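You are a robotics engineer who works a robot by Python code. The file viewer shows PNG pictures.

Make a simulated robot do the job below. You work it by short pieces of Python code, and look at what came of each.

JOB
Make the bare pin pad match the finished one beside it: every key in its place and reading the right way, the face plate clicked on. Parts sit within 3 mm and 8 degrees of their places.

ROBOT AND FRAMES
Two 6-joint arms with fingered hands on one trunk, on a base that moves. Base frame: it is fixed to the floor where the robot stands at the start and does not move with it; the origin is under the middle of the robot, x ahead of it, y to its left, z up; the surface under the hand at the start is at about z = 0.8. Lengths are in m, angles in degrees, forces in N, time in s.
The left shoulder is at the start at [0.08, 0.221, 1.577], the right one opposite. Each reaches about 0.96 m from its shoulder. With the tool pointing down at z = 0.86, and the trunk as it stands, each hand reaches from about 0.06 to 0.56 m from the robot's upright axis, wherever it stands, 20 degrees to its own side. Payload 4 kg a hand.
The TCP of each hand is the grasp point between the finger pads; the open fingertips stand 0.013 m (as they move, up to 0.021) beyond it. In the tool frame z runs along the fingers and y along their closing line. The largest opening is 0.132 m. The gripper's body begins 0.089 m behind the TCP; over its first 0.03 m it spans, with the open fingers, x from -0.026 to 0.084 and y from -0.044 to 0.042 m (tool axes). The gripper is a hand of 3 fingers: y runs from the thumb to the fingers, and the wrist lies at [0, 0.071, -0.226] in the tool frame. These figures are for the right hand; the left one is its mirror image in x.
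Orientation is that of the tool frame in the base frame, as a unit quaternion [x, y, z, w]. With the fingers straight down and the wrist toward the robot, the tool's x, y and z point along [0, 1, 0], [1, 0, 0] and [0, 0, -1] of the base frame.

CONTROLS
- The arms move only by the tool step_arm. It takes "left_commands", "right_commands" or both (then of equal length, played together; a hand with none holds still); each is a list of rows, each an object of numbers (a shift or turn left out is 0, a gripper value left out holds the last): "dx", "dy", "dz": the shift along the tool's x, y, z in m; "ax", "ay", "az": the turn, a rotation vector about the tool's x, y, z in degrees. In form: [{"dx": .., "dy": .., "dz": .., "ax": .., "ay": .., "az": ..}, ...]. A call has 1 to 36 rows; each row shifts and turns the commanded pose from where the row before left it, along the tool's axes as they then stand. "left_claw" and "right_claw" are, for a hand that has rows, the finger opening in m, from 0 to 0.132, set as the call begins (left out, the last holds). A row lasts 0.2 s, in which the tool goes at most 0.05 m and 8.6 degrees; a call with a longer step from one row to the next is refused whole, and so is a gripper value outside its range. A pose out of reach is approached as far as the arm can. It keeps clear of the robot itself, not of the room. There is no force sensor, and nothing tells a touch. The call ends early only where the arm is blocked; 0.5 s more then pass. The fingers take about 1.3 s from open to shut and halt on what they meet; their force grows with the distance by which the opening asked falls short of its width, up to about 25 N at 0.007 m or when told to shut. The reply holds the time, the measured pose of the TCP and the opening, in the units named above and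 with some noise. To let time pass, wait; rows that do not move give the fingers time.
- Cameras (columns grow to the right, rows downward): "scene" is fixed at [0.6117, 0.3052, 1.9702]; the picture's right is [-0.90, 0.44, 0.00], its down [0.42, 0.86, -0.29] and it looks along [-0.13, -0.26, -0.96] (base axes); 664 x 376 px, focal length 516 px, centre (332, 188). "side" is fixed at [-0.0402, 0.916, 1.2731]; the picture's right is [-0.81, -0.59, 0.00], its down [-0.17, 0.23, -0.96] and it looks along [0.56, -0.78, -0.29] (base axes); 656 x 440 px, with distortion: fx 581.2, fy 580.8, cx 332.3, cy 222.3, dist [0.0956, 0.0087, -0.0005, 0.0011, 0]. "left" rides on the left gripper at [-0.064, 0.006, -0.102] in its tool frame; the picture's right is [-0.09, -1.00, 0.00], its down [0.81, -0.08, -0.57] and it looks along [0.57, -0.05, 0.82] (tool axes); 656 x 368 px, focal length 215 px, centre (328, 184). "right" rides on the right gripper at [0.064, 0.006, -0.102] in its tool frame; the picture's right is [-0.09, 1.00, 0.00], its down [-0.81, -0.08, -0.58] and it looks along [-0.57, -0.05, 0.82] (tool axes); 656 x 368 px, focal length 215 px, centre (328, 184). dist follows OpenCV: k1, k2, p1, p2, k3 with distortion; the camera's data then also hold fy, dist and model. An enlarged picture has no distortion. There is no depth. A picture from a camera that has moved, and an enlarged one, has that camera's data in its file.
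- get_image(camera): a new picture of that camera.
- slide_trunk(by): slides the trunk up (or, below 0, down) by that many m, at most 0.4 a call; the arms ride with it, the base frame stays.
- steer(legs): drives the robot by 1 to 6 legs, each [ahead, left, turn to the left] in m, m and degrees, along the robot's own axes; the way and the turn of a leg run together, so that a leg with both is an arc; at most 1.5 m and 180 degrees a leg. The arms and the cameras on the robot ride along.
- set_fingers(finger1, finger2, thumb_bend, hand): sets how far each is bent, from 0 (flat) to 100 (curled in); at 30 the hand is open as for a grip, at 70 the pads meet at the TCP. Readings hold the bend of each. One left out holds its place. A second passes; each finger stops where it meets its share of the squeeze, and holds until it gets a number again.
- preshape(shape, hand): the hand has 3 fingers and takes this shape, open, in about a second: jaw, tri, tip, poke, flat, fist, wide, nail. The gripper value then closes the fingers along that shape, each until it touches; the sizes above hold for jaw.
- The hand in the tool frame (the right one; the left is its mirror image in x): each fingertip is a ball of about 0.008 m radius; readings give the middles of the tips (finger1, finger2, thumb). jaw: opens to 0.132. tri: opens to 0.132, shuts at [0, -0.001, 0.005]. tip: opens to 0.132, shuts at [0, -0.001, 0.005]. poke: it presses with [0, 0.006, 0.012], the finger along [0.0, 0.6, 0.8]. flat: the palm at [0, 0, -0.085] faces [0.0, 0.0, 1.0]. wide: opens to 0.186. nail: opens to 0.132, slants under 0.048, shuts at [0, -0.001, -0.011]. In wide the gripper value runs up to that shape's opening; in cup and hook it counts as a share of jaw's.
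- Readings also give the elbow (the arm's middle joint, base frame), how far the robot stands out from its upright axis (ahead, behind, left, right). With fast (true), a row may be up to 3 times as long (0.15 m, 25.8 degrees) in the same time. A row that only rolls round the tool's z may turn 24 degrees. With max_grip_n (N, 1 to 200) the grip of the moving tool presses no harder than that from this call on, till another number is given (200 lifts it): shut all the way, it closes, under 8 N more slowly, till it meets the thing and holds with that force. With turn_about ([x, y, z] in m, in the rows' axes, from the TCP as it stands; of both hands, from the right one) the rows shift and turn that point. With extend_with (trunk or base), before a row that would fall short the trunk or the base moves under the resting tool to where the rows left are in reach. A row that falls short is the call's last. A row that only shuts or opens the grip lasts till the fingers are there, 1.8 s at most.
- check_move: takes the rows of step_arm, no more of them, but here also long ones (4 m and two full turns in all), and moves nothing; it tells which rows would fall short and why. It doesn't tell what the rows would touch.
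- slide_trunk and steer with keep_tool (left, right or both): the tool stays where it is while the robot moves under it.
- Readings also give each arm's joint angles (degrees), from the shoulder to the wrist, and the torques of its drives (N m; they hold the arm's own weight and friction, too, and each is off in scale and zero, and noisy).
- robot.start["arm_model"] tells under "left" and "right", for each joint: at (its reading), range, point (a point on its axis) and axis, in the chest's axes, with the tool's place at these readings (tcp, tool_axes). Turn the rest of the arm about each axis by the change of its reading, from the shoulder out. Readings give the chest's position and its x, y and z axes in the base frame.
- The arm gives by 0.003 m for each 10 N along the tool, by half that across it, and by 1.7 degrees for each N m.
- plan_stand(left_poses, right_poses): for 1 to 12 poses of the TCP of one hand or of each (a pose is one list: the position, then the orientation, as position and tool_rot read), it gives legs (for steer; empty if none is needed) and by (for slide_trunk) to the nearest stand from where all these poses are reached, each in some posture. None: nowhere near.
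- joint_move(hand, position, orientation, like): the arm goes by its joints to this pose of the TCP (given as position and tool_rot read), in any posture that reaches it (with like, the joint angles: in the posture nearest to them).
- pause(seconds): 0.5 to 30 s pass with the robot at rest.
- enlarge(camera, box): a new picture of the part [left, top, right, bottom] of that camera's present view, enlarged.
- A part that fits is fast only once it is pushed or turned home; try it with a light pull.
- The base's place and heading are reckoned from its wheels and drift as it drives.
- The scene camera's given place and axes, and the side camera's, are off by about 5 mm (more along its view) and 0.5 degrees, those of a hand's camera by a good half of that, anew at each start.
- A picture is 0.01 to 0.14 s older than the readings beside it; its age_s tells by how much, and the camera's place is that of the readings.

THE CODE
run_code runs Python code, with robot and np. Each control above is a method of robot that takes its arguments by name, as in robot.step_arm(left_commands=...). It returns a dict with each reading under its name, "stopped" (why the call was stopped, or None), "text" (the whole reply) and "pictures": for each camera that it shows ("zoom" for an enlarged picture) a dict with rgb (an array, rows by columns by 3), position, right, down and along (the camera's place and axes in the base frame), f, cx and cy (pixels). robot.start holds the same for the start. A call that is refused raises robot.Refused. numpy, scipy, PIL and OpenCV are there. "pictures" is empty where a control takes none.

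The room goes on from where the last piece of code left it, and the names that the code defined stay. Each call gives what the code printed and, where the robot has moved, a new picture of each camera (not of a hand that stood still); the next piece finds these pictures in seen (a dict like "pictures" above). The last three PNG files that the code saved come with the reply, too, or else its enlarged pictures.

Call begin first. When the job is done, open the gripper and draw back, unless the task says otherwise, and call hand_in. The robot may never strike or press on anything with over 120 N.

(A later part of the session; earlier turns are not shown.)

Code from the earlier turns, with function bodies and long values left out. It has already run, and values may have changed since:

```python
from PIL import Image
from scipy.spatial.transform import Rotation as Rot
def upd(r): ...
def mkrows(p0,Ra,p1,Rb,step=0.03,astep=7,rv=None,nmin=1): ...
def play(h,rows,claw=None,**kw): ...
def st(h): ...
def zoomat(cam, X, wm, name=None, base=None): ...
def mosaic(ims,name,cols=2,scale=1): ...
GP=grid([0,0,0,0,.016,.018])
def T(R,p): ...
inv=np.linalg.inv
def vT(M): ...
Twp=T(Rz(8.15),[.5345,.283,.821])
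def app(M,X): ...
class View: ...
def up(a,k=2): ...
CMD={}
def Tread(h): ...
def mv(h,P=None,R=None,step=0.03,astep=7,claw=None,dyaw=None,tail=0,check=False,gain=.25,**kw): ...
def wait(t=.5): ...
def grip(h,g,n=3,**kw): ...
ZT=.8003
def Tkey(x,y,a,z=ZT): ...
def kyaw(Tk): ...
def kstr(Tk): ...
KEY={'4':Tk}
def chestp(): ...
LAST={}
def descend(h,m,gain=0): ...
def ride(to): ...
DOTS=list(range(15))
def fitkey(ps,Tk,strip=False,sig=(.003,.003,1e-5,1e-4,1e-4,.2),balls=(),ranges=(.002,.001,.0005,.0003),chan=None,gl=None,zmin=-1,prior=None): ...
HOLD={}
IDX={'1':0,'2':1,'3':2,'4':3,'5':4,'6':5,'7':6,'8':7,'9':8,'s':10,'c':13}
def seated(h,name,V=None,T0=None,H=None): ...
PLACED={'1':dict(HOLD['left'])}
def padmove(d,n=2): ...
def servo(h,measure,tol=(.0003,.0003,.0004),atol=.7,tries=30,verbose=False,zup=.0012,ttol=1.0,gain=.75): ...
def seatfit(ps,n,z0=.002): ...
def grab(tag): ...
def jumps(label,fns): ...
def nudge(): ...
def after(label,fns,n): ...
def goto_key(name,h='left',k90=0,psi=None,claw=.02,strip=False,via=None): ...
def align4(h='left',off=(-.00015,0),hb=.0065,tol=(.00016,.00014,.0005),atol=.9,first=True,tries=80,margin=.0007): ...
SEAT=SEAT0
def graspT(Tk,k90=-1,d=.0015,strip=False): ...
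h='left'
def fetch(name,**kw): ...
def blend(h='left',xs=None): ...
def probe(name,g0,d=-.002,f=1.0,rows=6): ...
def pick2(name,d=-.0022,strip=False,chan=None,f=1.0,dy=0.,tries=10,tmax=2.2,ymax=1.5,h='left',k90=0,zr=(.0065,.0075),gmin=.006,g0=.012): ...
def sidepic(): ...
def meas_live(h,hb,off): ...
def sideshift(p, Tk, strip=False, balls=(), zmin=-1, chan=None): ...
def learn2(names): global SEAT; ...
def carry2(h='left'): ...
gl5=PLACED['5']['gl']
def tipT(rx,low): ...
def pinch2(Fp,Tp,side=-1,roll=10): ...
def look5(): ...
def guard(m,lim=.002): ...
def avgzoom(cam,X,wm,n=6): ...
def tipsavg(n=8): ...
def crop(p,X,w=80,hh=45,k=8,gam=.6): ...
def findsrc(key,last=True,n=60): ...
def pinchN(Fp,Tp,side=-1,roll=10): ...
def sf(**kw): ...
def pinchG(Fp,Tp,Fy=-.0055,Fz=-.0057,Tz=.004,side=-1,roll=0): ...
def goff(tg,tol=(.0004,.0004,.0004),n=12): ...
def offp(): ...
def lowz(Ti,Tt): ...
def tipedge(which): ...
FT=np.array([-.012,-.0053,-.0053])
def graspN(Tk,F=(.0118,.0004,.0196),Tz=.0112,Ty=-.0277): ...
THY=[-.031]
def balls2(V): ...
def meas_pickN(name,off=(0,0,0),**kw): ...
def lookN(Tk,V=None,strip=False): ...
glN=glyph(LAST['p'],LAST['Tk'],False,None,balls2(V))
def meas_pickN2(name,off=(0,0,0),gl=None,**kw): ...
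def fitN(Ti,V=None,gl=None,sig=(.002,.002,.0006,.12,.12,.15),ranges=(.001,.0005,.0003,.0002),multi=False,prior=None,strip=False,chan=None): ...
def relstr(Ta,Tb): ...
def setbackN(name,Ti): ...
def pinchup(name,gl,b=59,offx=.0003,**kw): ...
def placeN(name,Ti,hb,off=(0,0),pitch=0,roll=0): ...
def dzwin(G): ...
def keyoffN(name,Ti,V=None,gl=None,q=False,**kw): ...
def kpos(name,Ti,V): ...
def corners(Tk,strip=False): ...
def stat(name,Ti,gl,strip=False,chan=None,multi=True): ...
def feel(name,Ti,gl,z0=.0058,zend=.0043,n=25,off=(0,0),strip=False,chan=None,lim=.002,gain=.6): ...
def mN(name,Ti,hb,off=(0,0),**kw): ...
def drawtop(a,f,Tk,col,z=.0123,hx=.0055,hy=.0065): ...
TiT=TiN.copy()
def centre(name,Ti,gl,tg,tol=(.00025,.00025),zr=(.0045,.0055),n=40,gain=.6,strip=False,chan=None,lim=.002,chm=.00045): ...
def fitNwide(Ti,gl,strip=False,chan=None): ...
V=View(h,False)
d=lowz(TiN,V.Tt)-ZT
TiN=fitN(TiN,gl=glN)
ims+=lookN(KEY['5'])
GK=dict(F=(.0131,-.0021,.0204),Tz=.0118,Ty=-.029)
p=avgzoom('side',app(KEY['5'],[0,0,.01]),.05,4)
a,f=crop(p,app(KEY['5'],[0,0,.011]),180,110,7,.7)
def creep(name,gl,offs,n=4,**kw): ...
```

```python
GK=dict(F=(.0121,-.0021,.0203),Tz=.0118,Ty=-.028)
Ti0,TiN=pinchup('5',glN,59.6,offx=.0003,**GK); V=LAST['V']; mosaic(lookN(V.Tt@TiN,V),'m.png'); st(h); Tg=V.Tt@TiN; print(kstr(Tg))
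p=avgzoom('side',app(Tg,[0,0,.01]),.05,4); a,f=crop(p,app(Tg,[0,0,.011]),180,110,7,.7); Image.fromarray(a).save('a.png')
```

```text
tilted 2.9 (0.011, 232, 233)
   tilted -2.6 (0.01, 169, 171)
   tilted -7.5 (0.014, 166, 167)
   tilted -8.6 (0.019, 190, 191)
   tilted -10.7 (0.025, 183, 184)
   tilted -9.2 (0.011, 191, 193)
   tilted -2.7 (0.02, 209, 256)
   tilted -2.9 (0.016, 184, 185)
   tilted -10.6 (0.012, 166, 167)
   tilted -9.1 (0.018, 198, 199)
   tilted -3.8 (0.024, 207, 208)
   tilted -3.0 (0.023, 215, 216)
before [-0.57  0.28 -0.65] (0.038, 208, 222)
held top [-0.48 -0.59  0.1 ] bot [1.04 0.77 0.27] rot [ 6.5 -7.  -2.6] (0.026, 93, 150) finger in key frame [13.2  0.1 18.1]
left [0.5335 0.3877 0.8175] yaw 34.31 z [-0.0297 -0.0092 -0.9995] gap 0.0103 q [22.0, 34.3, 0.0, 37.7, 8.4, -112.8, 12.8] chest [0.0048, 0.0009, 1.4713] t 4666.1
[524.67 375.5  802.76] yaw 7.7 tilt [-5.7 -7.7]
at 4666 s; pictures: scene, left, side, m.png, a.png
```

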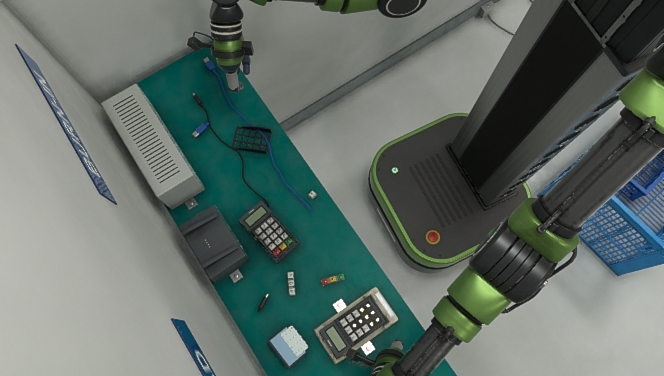

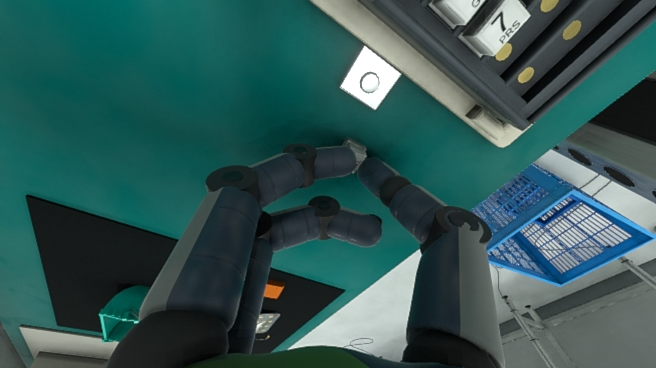

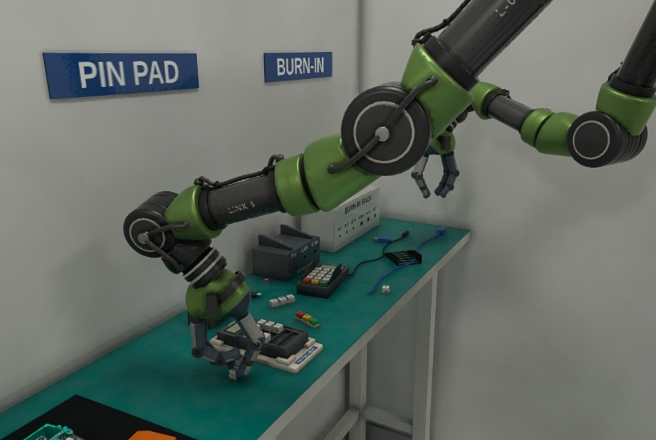

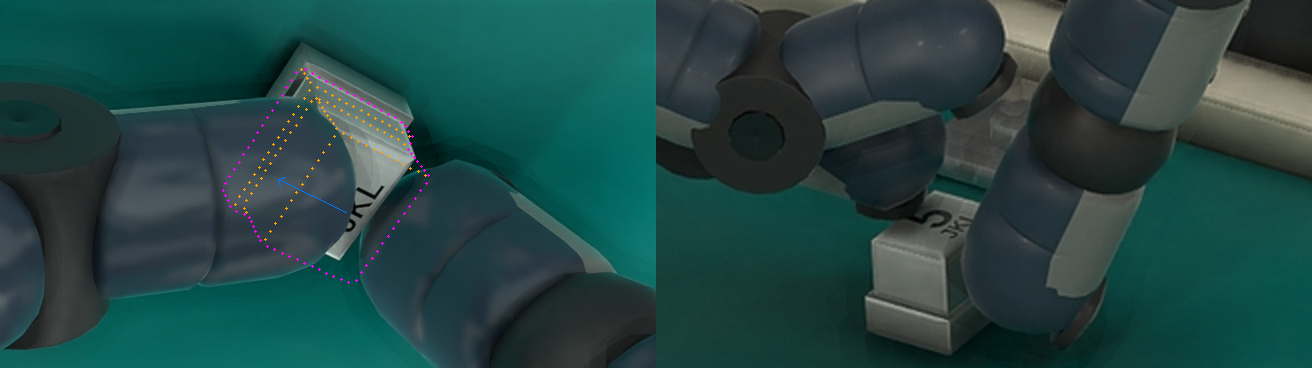

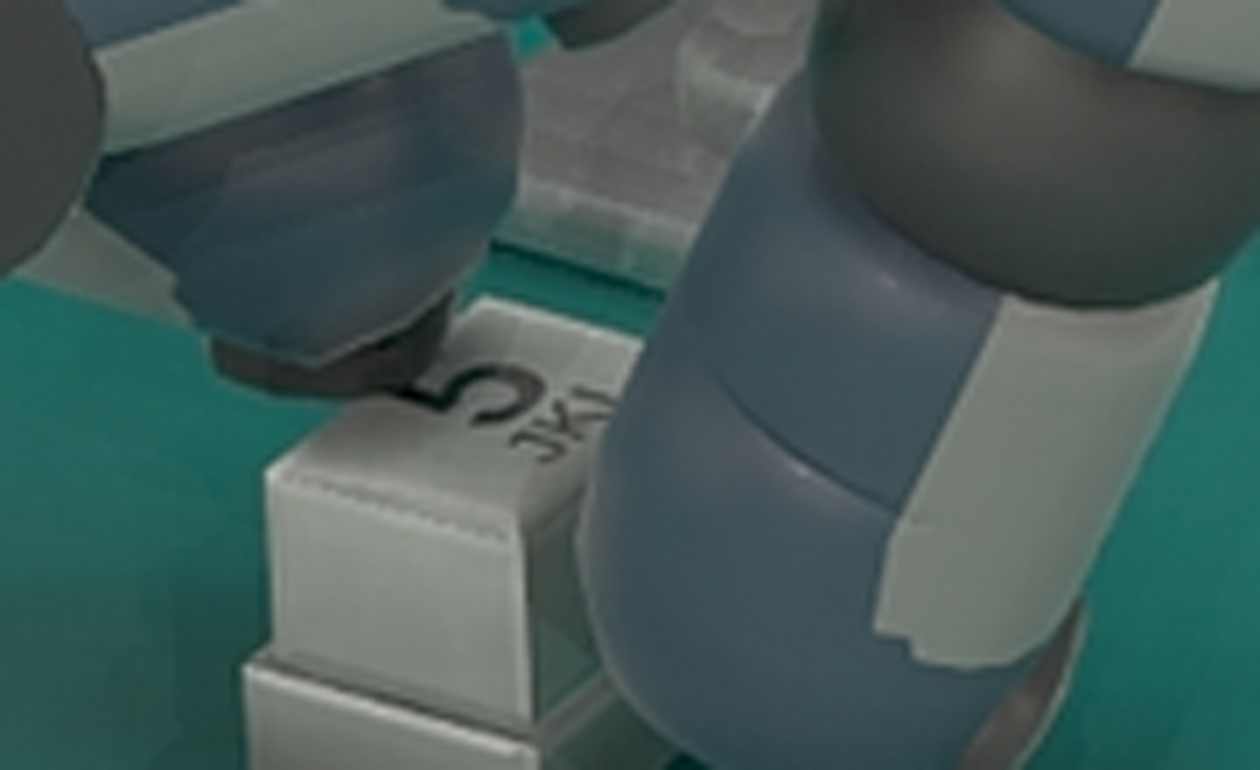

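```python
def servoN(m,tol,tries=60,hop=None,gain=.65,atol=.8,ttol=1.0):
    last=None
    for k in range(tries):
        Ta,Tg=m(); e=Ta[:3,3]-Tg[:3,3]; ea=Rot.from_matrix(Ta[:3,:3]@Tg[:3,:3].T).as_rotvec(); et=LAST['Tk'][:3,:3].T@e; LAST['tries']=k
        if np.all(np.abs(et)<=np.array(tol)) and abs(np.degrees(ea[2]))<atol and np.degrees(np.hypot(*ea[:2]))<ttol: return True
        if k==tries-1: return False
        R=Tread(h)[:3,:3]; d=-e*gain; R2=R
        if abs(np.degrees(ea[2]))>atol*.8 or np.degrees(np.hypot(*ea[:2]))>ttol*.8: R2=Rot.from_rotvec(-ea*.8).as_matrix()@R
        if last is not None and np.linalg.norm(e-last)<.00012: d*=1.5
        last=e; r=play(h,mkrows(np.zeros(3),R,d,R2,step=.004)+[{}]); wait(); CMD[h]=Tread(h)
def pinchup(name,gl,b=59,offx=.0007,**kw):
    m=meas_pickN2(name,(offx,0,0),gl,**kw)
    for k in range(5):
        ok=servoN(m,(.00035,.0005,.0003)); play(h,[{}]*3); wait()
        if servoN(m,(.00045,.0006,.0004),tries=1): break
    else: raise Exception('no align')
    Ta,Tg_=m(); print('before',np.round(app(inv(LAST['Tk'])@Ta,FT)*1000,2),LAST['e']); V=LAST['V']; Ti0=inv(V.Tt)@LAST['Tk']
    sf(thumb_bend=b); wait(); THY[0]=-.0272-(59-b)*.0017
    CMD[h]=Tread(h); mv(h,CMD[h][:3,3]+[0,0,.004],step=.001,gain=0); wait()
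    Ti=fitN(Ti0,gl=gl,multi=True)
    if LAST['e'][1]<.9*LAST['e'][2]: Ti=fitNwide(Ti0,gl)
    print('held',relstr(Ti,Ti0),LAST['e'],'finger in key frame',np.round(app(inv(Ti),FT)*1000,1)); return Ti0,Ti
sf(thumb_bend=56); THY[0]=-.0322; CMD[h]=Tread(h); mv(h,CMD[h][:3,3]+KEY['5'][:3,:3]@[.003,0,.001],step=.002,gain=0); wait()
V=View(h,False); Tk,e=fitkey(V.z(app(KEY['5'],[0,0,.007]),.05),Tkey(*KEY['5'][:2,3],kyaw(KEY['5'])),balls=balls2(V),ranges=(.003,.002,.001,.0005,.0003)); KEY['5']=Tk; print(kstr(Tk),e)
GK=dict(F=(.0121,-.0021,.0200),Tz=.0116,Ty=-.028)
print(servoN(meas_pickN2('5',(.002,0,.0035),glN,**GK),(.0005,.0005,.0006))); CMD[h]=Tread(h); descend(h,meas_pickN2('5',(.002,0,0),glN,**GK))
Ti0,TiN=pinchup('5',glN,59.6,offx=.0008,**GK); V=LAST['V']; mosaic(lookN(V.Tt@TiN,V),'m.png'); st(h); Tg=V.Tt@TiN; print(kstr(Tg))
p=avgzoom('side',app(Tg,[0,0,.01]),.05,4); a,f=crop(p,app(Tg,[0,0,.011]),180,110,7,.7); Image.fromarray(a).save('a.png')
```

```text
[525.28 374.26 800.3 ] yaw 10.2 tilt [ 0. -0.] (0.016, 133, 136)
True
   tilted 4.4 (0.016, 251, 251)
before [12.85 -2.4  20.15] (0.015, 239, 240)
held top [1.37 1.13 0.27] bot [1.52 1.18 0.27] rot [ 0.2 -0.7 -0. ] (0.018, 136, 136) finger in key frame [11.6 -3.5 19.8]
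left [0.5355 0.3878 0.82  ] yaw 33.81 z [-0.0395 -0.0061 -0.9992] gap 0.0114 q [21.7, 35.0, 0.0, 37.0, 8.0, -113.2, 12.8] chest [0.0048, 0.0008, 1.4713] t 4687.6
[525.69 376.29 805.75] yaw 10.2 tilt [-0.7 -0.3]
at 4688 s; pictures: scene, left, side, m.png, a.png
```

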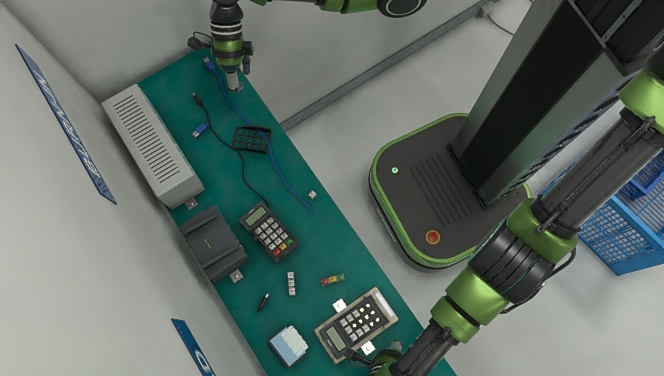

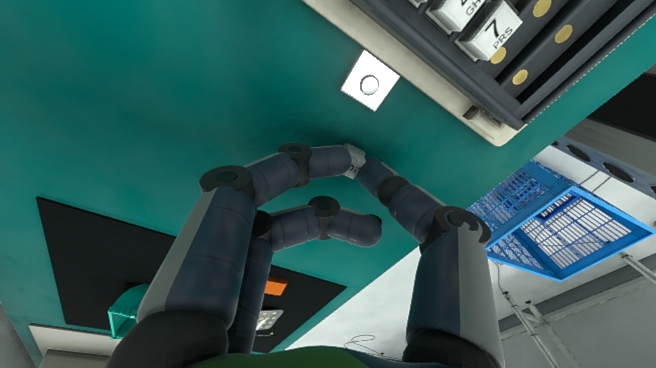

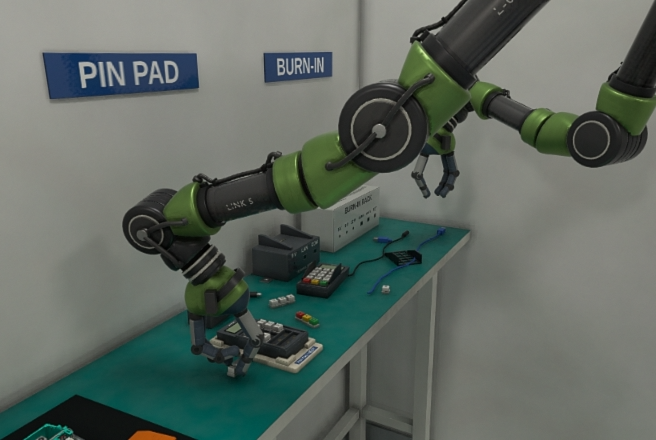

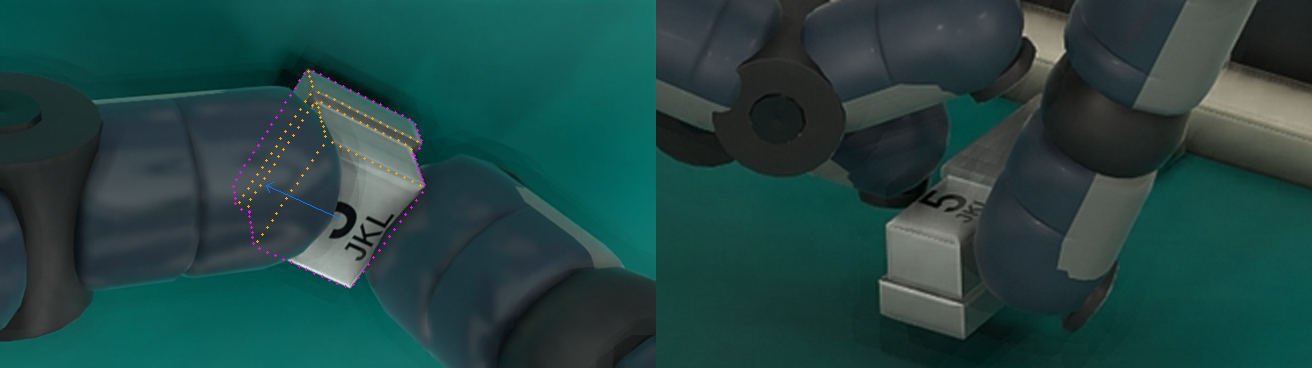

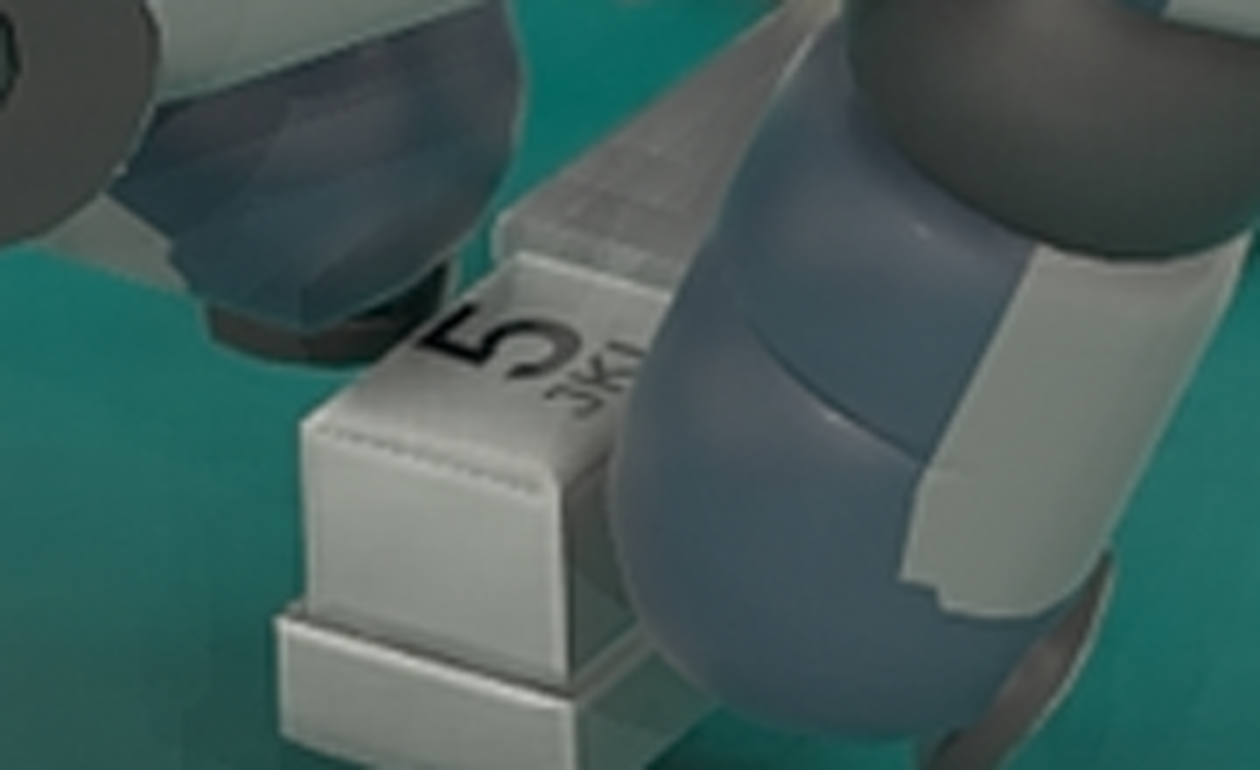

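```python
wait(3); T2=fitN(TiN,gl=glN); print(relstr(T2,TiN),LAST['e']); TiN=T2
def carryN(name,Ti,gl,pitch=0,**kw):
    G=placeN(name,Ti,.0055,pitch=pitch); w=dzwin(G); print('window',w); dz=w[0]+.003
    ride(chestp()[2]+.046); wait(); CMD[h]=Tread(h); z=chestp()[2]-dz
    if z-G[2,3]<.02: ride(chestp()[2]+.021-(z-G[2,3])); CMD[h]=Tread(h); z=chestp()[2]-dz
    mv(h,np.r_[G[:2,3],z],G[:3,:3],step=.008,astep=2,gain=0,check=True); wait()
    Tk=keyoffN(name,Ti,gl=gl,**kw); ride(chestp()[2]-Tk[2,3]+.0165); wait(); CMD[h]=Tread(h); Tk=keyoffN(name,Ti,gl=gl,**kw)
    print(servo(h,mN(name,Ti,.016,pitch=pitch),tol=(.0007,.0007,.001),atol=.4,ttol=.6,tries=12)); ride(chestp()[2]-.005); wait(); CMD[h]=Tread(h)
    print(servo(h,mN(name,Ti,.0085,pitch=pitch),tol=(.0005,.0005,.0006),atol=.5,ttol=.7,tries=20)); st(h)
def sideover(Tk,name='5',strip=False,ctr=None):
    c=app(Twp,GP[IDX[name]]+[-.004,.004,.013]) if ctr is None else ctr; pS=avgzoom('side',c,.05,5); a,f=crop(pS,c,260,160,5,.7)
    for n in PLACED:
        for k in ((-1,0,1) if n in 'sc' else (0,)): drawtop(a,f,Twp@T(np.eye(3),GP[IDX[n]+k]+[0,0,.01338-.0123]),(255,0,0))
    for k in ((-1,0,1) if strip else (0,)): drawtop(a,f,Tk@T(np.eye(3),[0,k*.018,0]),(0,255,0))
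    Image.fromarray(a).save('a.png'); return pS
carryN('5',TiN,glN,pitch=-1); Tk=keyoffN('5',TiN,gl=glN,sig=(.002,.002,.00005,.12,.12,.15)); pS=sideover(LAST['Tk'])
```

```text
top [ 0.11 -0.1   0.15] bot [ 0.06 -0.05  0.15] rot [0.2 0.2 0.1] (0.018, 139, 139)
window (np.float64(0.645), np.float64(0.675))
off well [ 0.06  1.38 33.09] yaw -0.0 tilt [-1.2 -0.1] | in hand top [ 0.23 -0.16  0.41] bot [ 0.18 -0.12  0.41] rot [0.2 0.2 0.2] (0.022, 142, 149) (4, 10) 0.11
off well [ 0.38  1.93 15.57] yaw -0.2 tilt [-1.9 -0. ] | in hand top [-0.07  0.05 -0.12] bot [ 0.04  0.07 -0.12] rot [ 0.1 -0.5 -0. ] (0.029, 134, 137) (2, 7) 0.11
True
True
left [0.5589 0.2954 0.8452] yaw 31.59 z [-0.0264 -0.0104 -0.9996] gap 0.0114 q [11.8, 33.4, 0.0, 39.8, 13.7, -112.4, 20.4] chest [0.0039, 0.0003, 1.4973] t 4702.1
off well [-0.    0.49  8.98] yaw -0.1 tilt [-1.6 -0.2] | in hand top [ 0.01 -0.02 -0.  ] bot [ 0.06  0.03 -0.  ] rot [ 0.2 -0.2 -0. ] (0.025, 139, 139) (1, 7) 0.1
at 4702 s; pictures: scene, right, left, side, a.png
```

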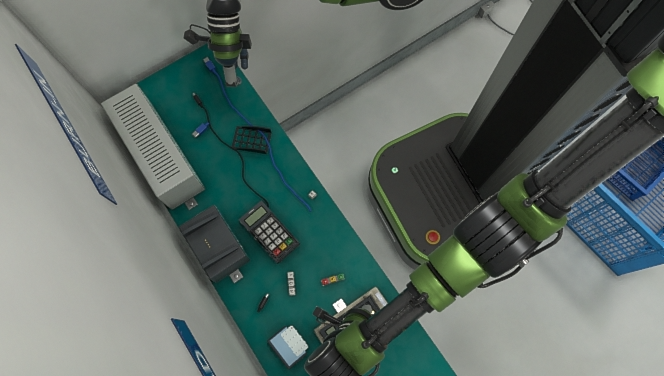

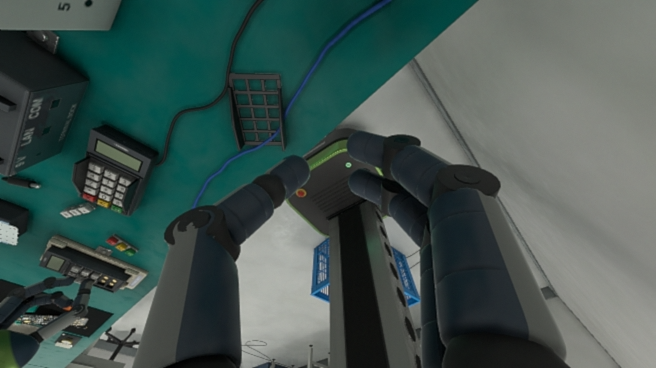

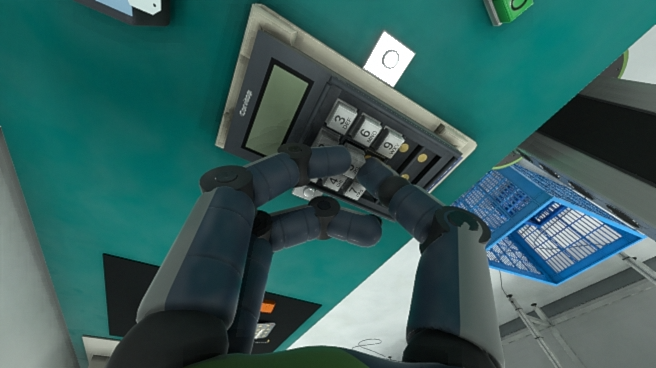

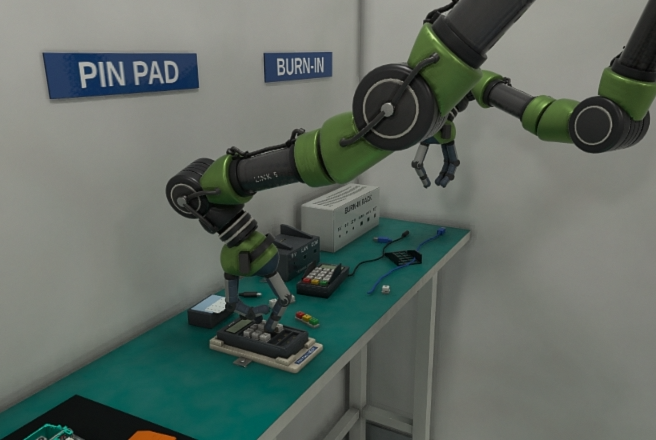

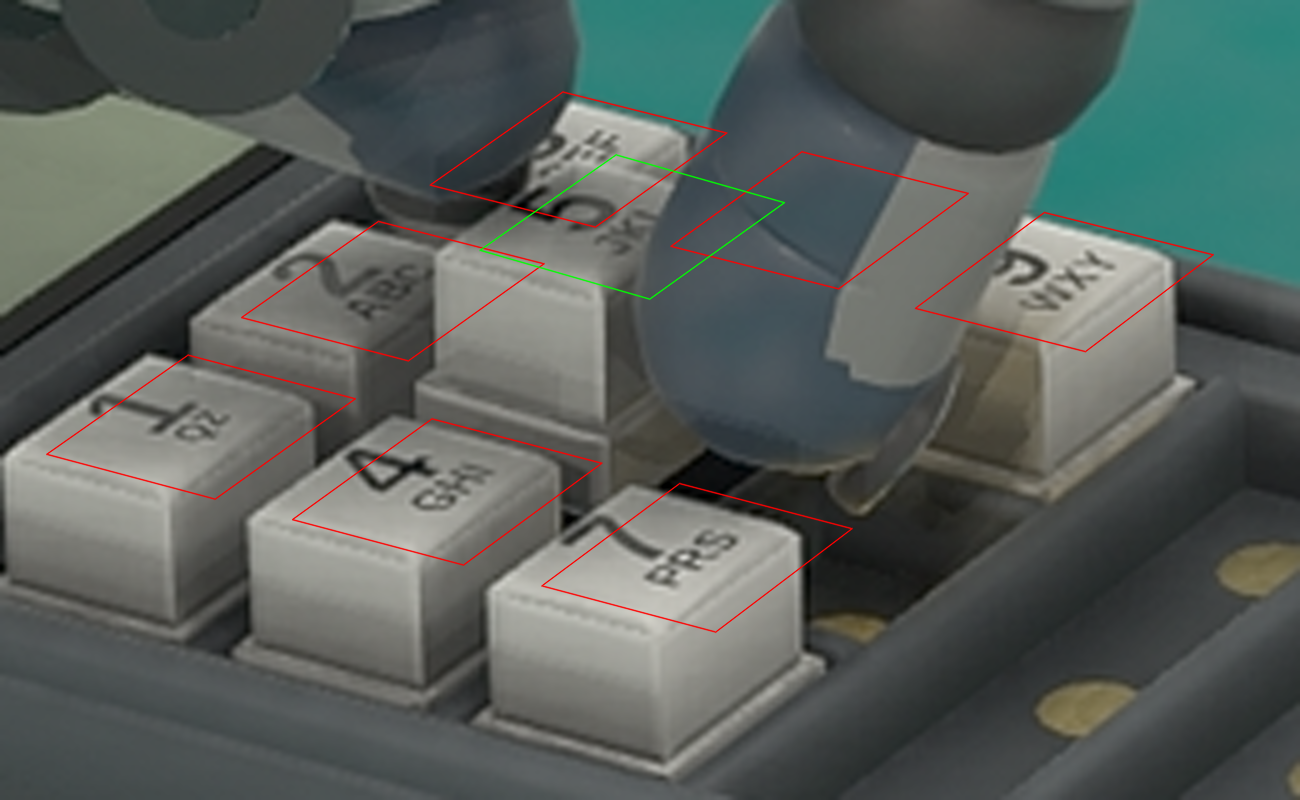

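```python
def feel(name,Ti,gl,z0=.0062,zend=.0044,n=25,off=(0,0),strip=False,chan=None,lim=.002,gain=.6,tol=.0005):
    zt=z0; T2=Ti; kw=dict(sig=(.002,.002,.0001,.15,.15,.1),prior=Ti,strip=strip,chan=chan); ok=0
    for k in range(n):
        V=View(h)
        if sum(V.n)<5 or V.err>.3: raise Exception('pad fit %s %s'%(V.n,V.err))
        x=kpos(name,Ti,V); T2=fitN(T2,V,gl,**kw); e=LAST['e']
        if e[1]<.85*e[2]: T2=fitN(Ti,V,gl,multi=True,**kw); e=LAST['e']
        LAST['Ti']=T2; D=inv(Ti)@T2; Tk=inv(Twp)@V.Tt@T2; Tk[:3,3]-=GP[IDX[name]]; cz=corners(Tk,strip)[:,2]
        ch=np.linalg.norm(corners(D,strip)-corners(np.eye(4),strip),axis=1).max()
        print(k,'zt %.1f'%(zt*1000),'hand',np.round(x*1000,2),'ch %.2f'%(ch*1000),'key',np.round(Tk[:3,3]*1000,2),'rot',np.round(np.degrees(vT(Tk)[3:]),1),'cz',np.round(cz*1000,1),e[1:])
        if ch>lim or e[1]<.6*e[2]: return 'moved'
        if cz.max()<zend+.0005 and ch<.0006 and np.all(np.abs(Tk[:2,3]-off)<tol):
            ok+=1
            if ok==2: return 'in'
            play(h,[{}]*3); wait(); continue
        ok=0
        if ch<.0005 and x[2]<zt+.0004: zt=max(zt-.0003,zend)
        if ch>.0009 and x[2]<zt+.0002: zt=min(zt+.0002,z0)
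        d=(np.array([off[0],off[1],zt])-x)*gain
        if np.abs(d).max()<.00015: d*=1.8
        CMD[h]=Tread(h); padmove(d,2)
    return 'not yet'
print(feel('5',TiN,glN,n=24)); pS=sideover(LAST['Tk']); mosaic(lookN(LAST['Tk'],LAST['V']),'m.png')
```

```text
0 zt 6.2 hand [-0.06  0.46  8.97] ch 0.09 key [-0.    0.48  8.98] rot [ 0.2 -1.6 -0.2] cz [8.8 8.8 9.1 9.2] (139, 139)
1 zt 6.2 hand [-0.13 -0.2   6.79] ch 0.11 key [-0.05 -0.16  6.79] rot [ 0.2 -1.7 -0.1] cz [6.6 6.6 7.  7. ] (135, 139)
2 zt 6.2 hand [-0.17 -0.18  6.74] ch 0.11 key [-0.1  -0.15  6.74] rot [ 0.2 -1.7 -0.1] cz [6.5 6.6 6.9 7. ] (135, 139)
3 zt 6.2 hand [0.38 0.32 5.34] ch 0.09 key [0.45 0.34 5.34] rot [ 0.  -1.5 -0.1] cz [5.2 5.2 5.5 5.5] (139, 139)
4 zt 5.9 hand [ 0.28 -0.08  6.19] ch 0.08 key [ 0.33 -0.05  6.19] rot [ 0.  -1.5 -0.1] cz [6.  6.  6.4 6.4] (139, 139)
5 zt 5.6 hand [ 0.34 -0.06  6.23] ch 0.07 key [ 0.38 -0.02  6.23] rot [ 0.1 -1.4 -0.1] cz [6.1 6.1 6.4 6.4] (139, 139)
6 zt 5.6 hand [0.62 0.14 4.6 ] ch 0.43 key [0.24 0.22 4.59] rot [-0.2 -1.5  0.1] cz [4.5 4.4 4.8 4.7] (129, 129)
7 zt 5.6 hand [0.57 0.15 4.57] ch 0.37 key [0.24 0.21 4.57] rot [-0.3 -1.8  0. ] cz [4.4 4.3 4.8 4.7] (129, 129)
in
at 4711 s; pictures: scene, left, side, a.png, m.png
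```

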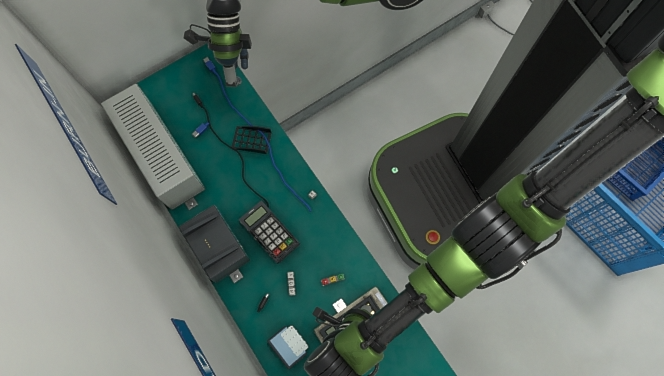

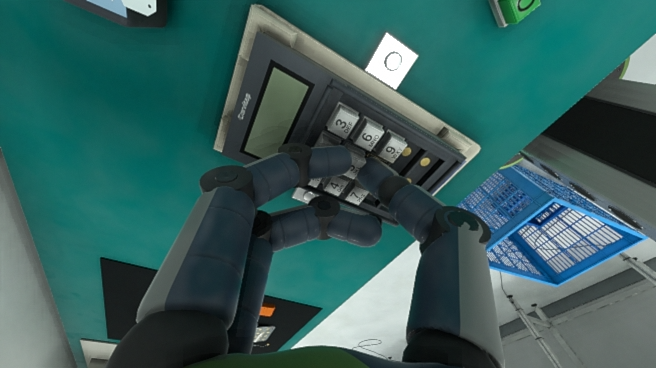

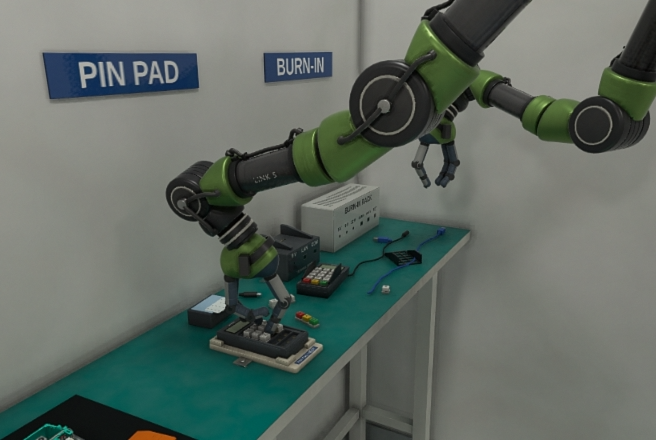

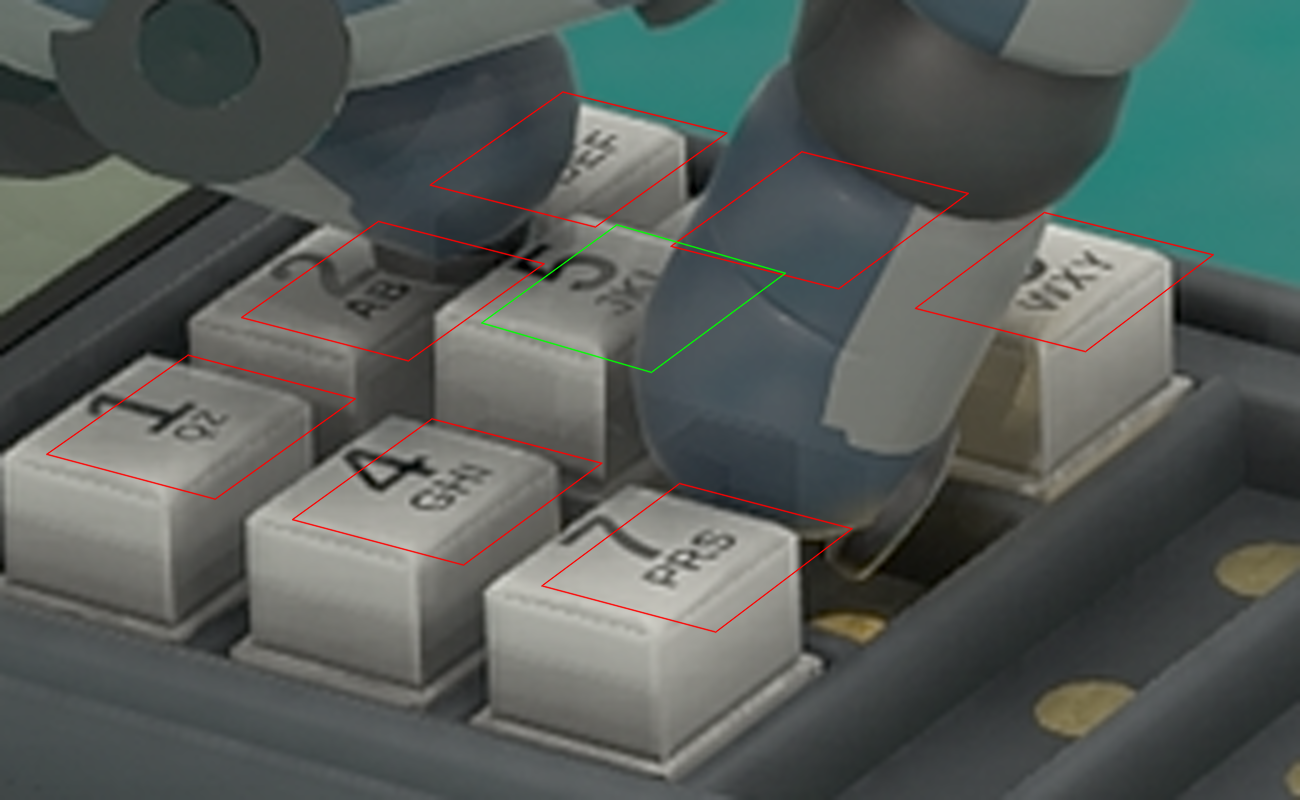

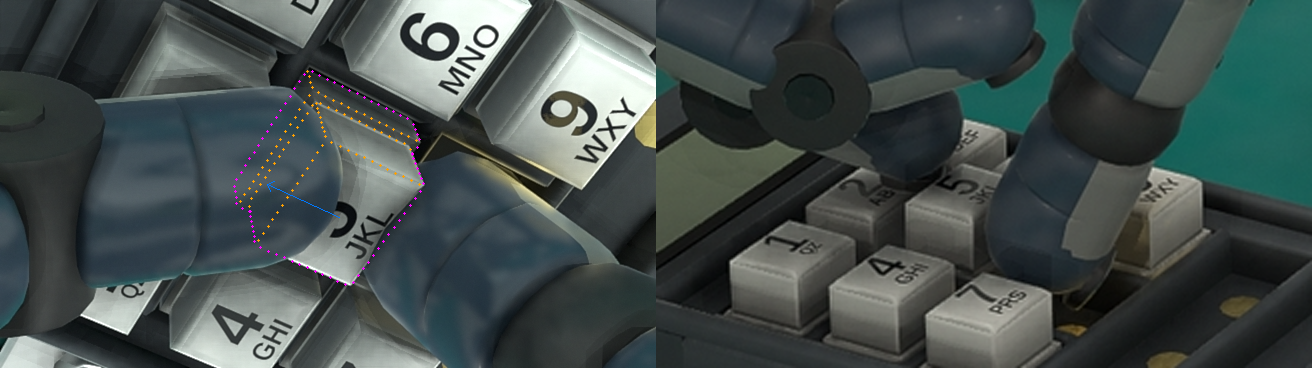

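```python
print(feel('5',TiN,glN,z0=.0040,zend=.0037,n=14,off=(-.0001,.0002))); pS=sideover(LAST['Tk'])
```

```text
0 zt 4.0 hand [0.57 0.14 4.58] ch 0.39 key [0.22 0.23 4.57] rot [-0.1 -1.6  0.1] cz [4.4 4.4 4.8 4.7] (129, 129)
1 zt 4.0 hand [-0.36  0.34  4.47] ch 0.32 key [-0.21  0.37  4.48] rot [-0.4 -3.4 -0.1] cz [4.2 4.1 4.9 4.8] (130, 130)
2 zt 4.0 hand [-0.25  0.33  4.55] ch 0.33 key [-0.09  0.37  4.57] rot [-0.3 -3.5 -0.1] cz [4.2 4.1 5.  4.9] (129, 130)
3 zt 4.0 hand [-0.28  0.33  4.52] ch 0.33 key [-0.12  0.37  4.53] rot [-0.3 -3.5 -0.1] cz [4.2 4.1 5.  4.9] (129, 130)
4 zt 4.0 hand [-0.53  0.16  3.35] ch 0.80 key [-0.06  0.18  3.38] rot [-0.2 -4.7 -1.7] cz [2.9 2.8 3.9 3.9] (126, 130)
5 zt 4.0 hand [0.76 0.06 4.31] ch 0.63 key [ 0.43 -0.29  4.32] rot [-2.6 -0.6 -0.1] cz [4.6 3.9 4.7 4.1] (127, 138)
6 zt 4.0 hand [-0.17  0.24  4.17] ch 0.19 key [-0.22  0.36  4.17] rot [ 0.6 -1.4  0. ] cz [3.9 4.1 4.2 4.4] (137, 137)
7 zt 3.7 hand [-0.52  0.42  4.06] ch 0.44 key [-0.16  0.35  4.07] rot [-0.3 -2.9 -0.3] cz [3.8 3.7 4.4 4.3] (135, 139)
8 zt 3.7 hand [ 0.28 -0.18  3.99] ch 0.29 key [ 0.16 -0.01  3.99] rot [ 1.  -0.8 -0.2] cz [3.8 4.  3.9 4.2] (137, 137)
9 zt 3.7 hand [-0.38  0.04  3.43] ch 0.39 key [-0.65  0.18  3.42] rot [-0.1 -1.8 -0.6] cz [3.2 3.2 3.6 3.6] (128, 130)
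10 zt 3.7 hand [0.13 0.65 3.25] ch 0.47 key [-0.06  0.27  3.25] rot [ 0.9 -0.6 -0.1] cz [3.1 3.3 3.2 3.4] (118, 132)
11 zt 3.7 hand [0.12 0.76 3.04] ch 1.08 key [-0.77  0.35  3.03] rot [ 1.2 -2.5 -0.8] cz [2.6 2.9 3.1 3.5] (104, 128)
12 zt 3.9 hand [-0.35  0.26  3.28] ch 1.73 key [1.02 0.09 3.34] rot [ 3.1 -4.8 -1.3] cz [2.4 3.2 3.5 4.3] (122, 147)
13 zt 4.0 hand [ 0.74 -0.18  4.32] ch 1.04 key [ 1.06 -0.28  4.38] rot [ 1.6 -6.4 -2. ] cz [3.5 3.9 4.9 5.3] (121, 125)
not yet
at 4733 s; pictures: scene, side, a.png
```

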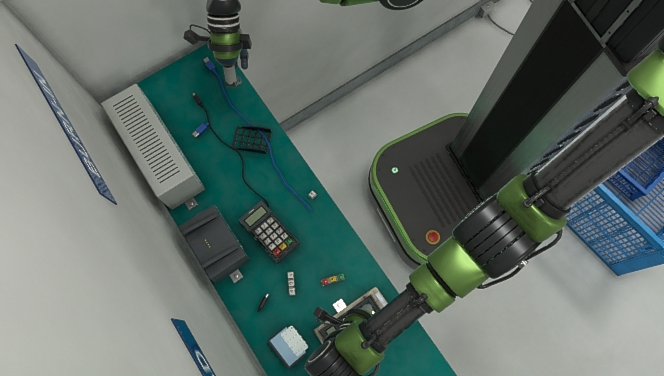

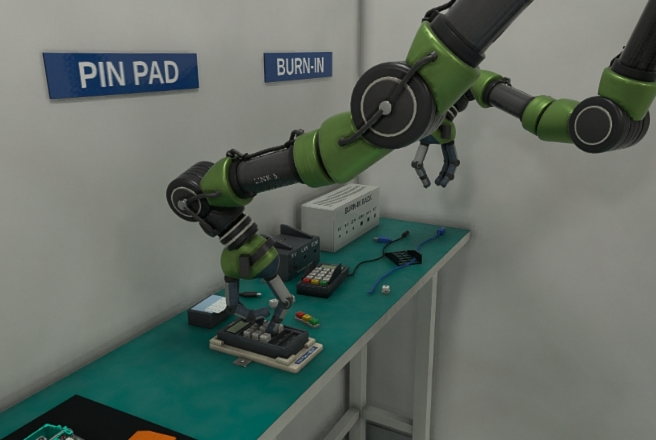

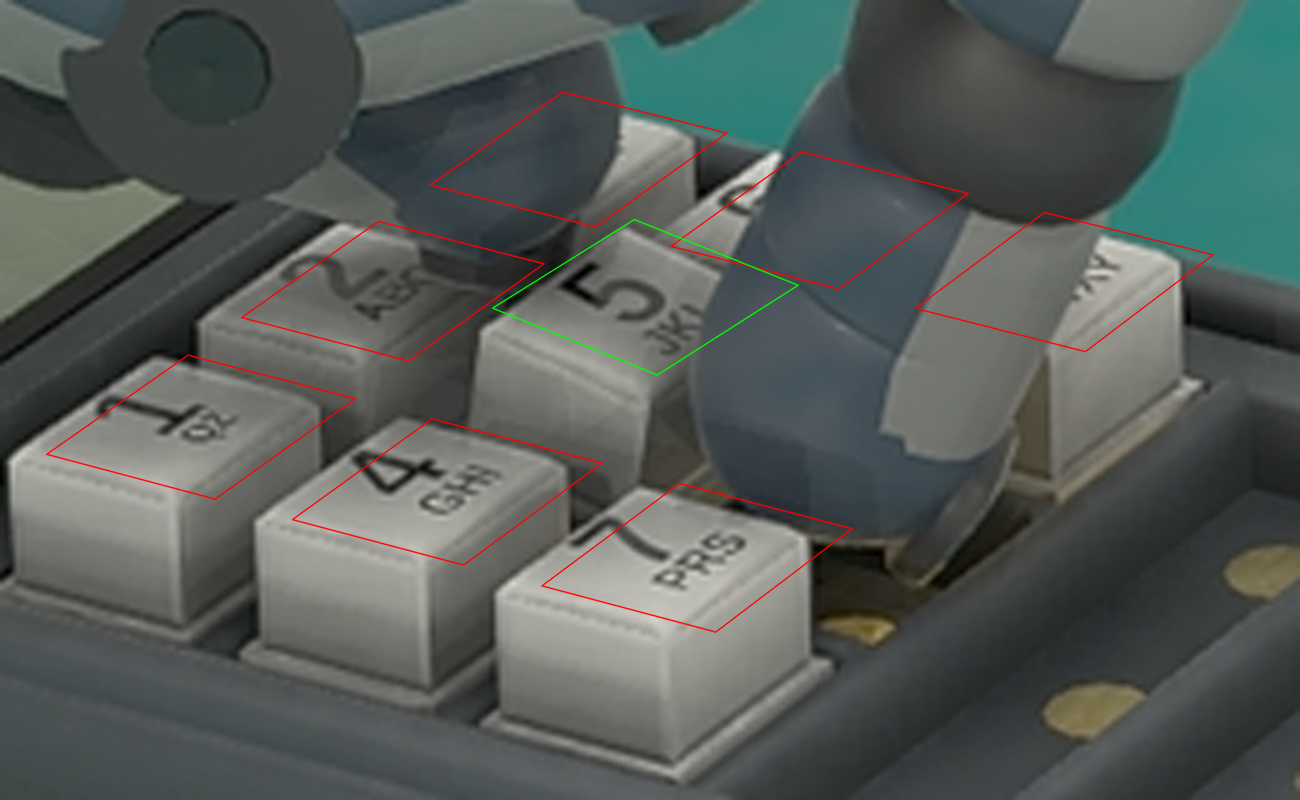

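```python
CMD[h]=Tread(h); padmove([.0018,0,.0001],3); V=View(h); x=kpos('5',TiN,V); T2=fitNwide(TiN@T(np.eye(3),[-.001,0,0]),glN); Tk=inv(Twp)@V.Tt@T2; Tk[:3,3]-=GP[4]
print(np.round(x*1000,2),relstr(T2,TiN),LAST['e'],kstr(Tk),np.round(corners(Tk)*1000,1)); pS=sideover(V.Tt@T2); mosaic(lookN(V.Tt@T2,V),'m.png')
```

```text
[0.8  0.46 4.16] top [ 1.52 -1.53 -0.04] bot [-0.12 -0.37  0.12] rot [5.5 7.6 1.9] (0.017, 115, 156) [0.68 0.09 4.28] yaw 2.1 tilt [ 6.3 -5.4] [[-5.4 -7.5  4.2]
 [-5.8  7.2  5.7]
 [ 7.2 -7.   2.9]
 [ 6.8  7.6  4.3]]
at 4735 s; pictures: scene, side, a.png, m.png
```

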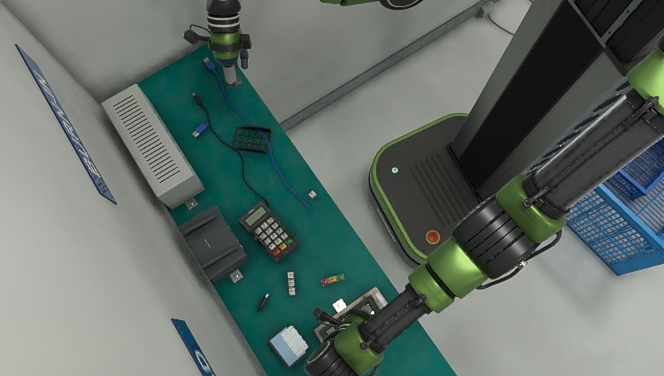

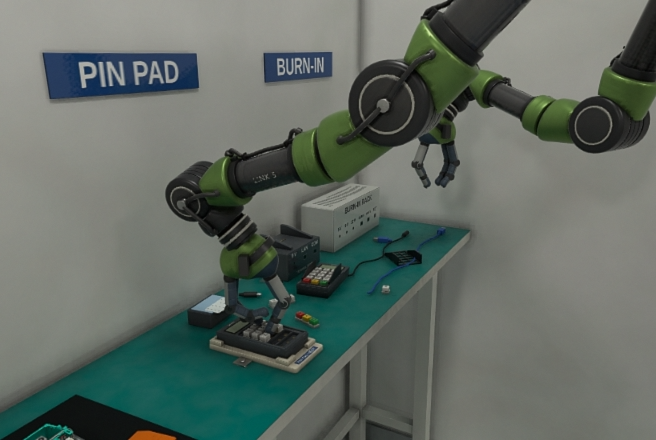

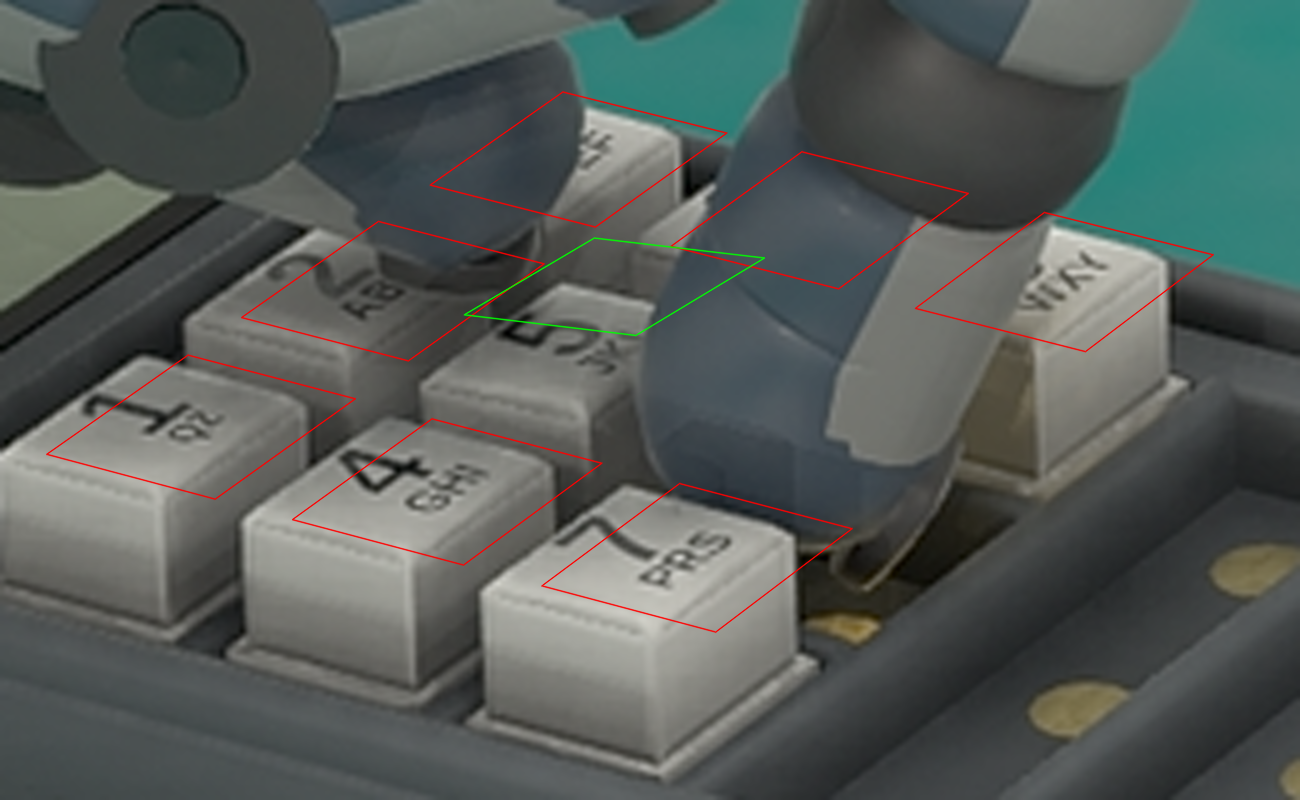

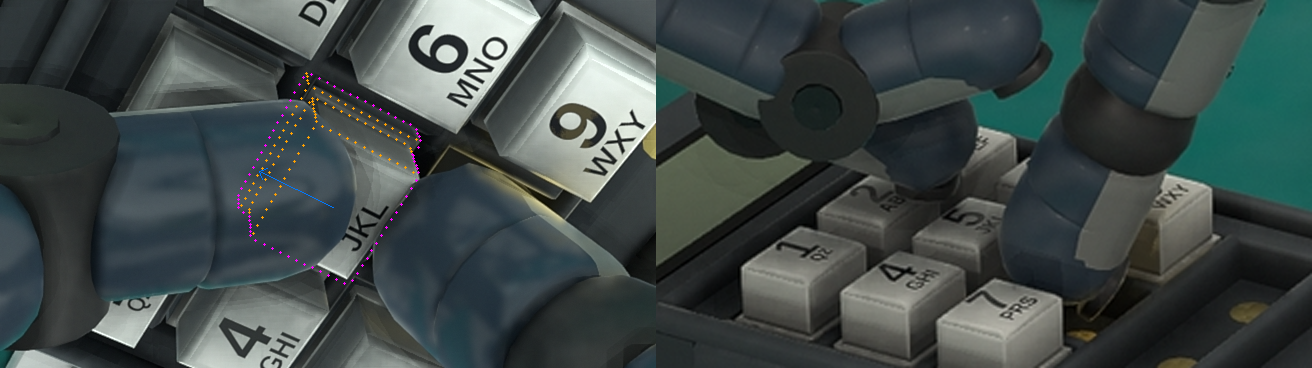

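```python
sf(thumb_bend=57); CMD[h]=Tread(h); padmove([0,0,.006],3); ride(chestp()[2]+.016); wait(); play(h,[{}],None,max_grip_n=200); upd(robot.preshape(shape='tip',hand='left')); grip(h,.075,6); wait()
V=View(h); print(V.n,V.err); HOLD[h]=dict(name='5',Ti=TiN,Ti0=Ti0,gl=gl5,strip=False,chan=None); PLACED['5']=dict(HOLD[h])
if 4 in DOTS: DOTS.remove(4)
for n in '12345679': Tk,a=seated(h,n,V,T(np.eye(3),GP[IDX[n]]+[0,0,SEAT]),H=PLACED[n])
ps,_=zoomat('side',app(Twp,[.008,0,.012]),.05); mosaic([V.z(Twp[:3,3],.13)['rgb'],up(ps['rgb'][110:330,164:492],2)],'m.png'); st(h)
D=V.Tt@inv(V.Ttool_read); print('pad model minus reading',(V.Tt[:3,3]-V.Ttool_read[:3,3])*1000)
```

```text
(5, 13) 0.112
1 rel. to seat: top [-0.39  0.47  0.24] yaw -0.7 tilt [-1.1 -1.1] (0.02, 222, 225)
2 rel. to seat: top [0.23 0.28 0.46] yaw -0.5 tilt [-1.7 -1.6] (0.022, 221, 225)
3 rel. to seat: top [ 0.49 -0.45  1.92] yaw -0.7 tilt [-3.9 -2.6] (0.025, 213, 223)
4 rel. to seat: top [-0.21 -0.05  0.35] yaw -0.9 tilt [-1.9 -0.8] (0.025, 224, 225)
5 rel. to seat: top [0.08 0.26 0.38] yaw -1.0 tilt [-2.9 -1.8] (0.029, 216, 225)
6 rel. to seat: top [ 0.64 -0.7   2.39] yaw -1.4 tilt [-5.6 -2.5] (0.031, 216, 223)
7 rel. to seat: top [-0.12  0.4   0.73] yaw -1.7 tilt [-3.1  0.4] (0.03, 215, 225)
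9 rel. to seat: top [ 0.64 -0.64  2.4 ] yaw -1.1 tilt [-5.4 -2. ] (0.038, 219, 223)
left [0.5608 0.2952 0.8618] yaw 31.59 z [-0.0237 -0.0096 -0.9997] gap 0.0742 q [11.8, 33.2, 0.0, 40.7, 13.8, -113.1, 20.6] chest [0.0056, 0.0006, 1.5113] t 4743.9
pad model minus reading [ 0.7664  1.5839 -0.2258]
at 4744 s; pictures: scene, right, left, side, m.png
```

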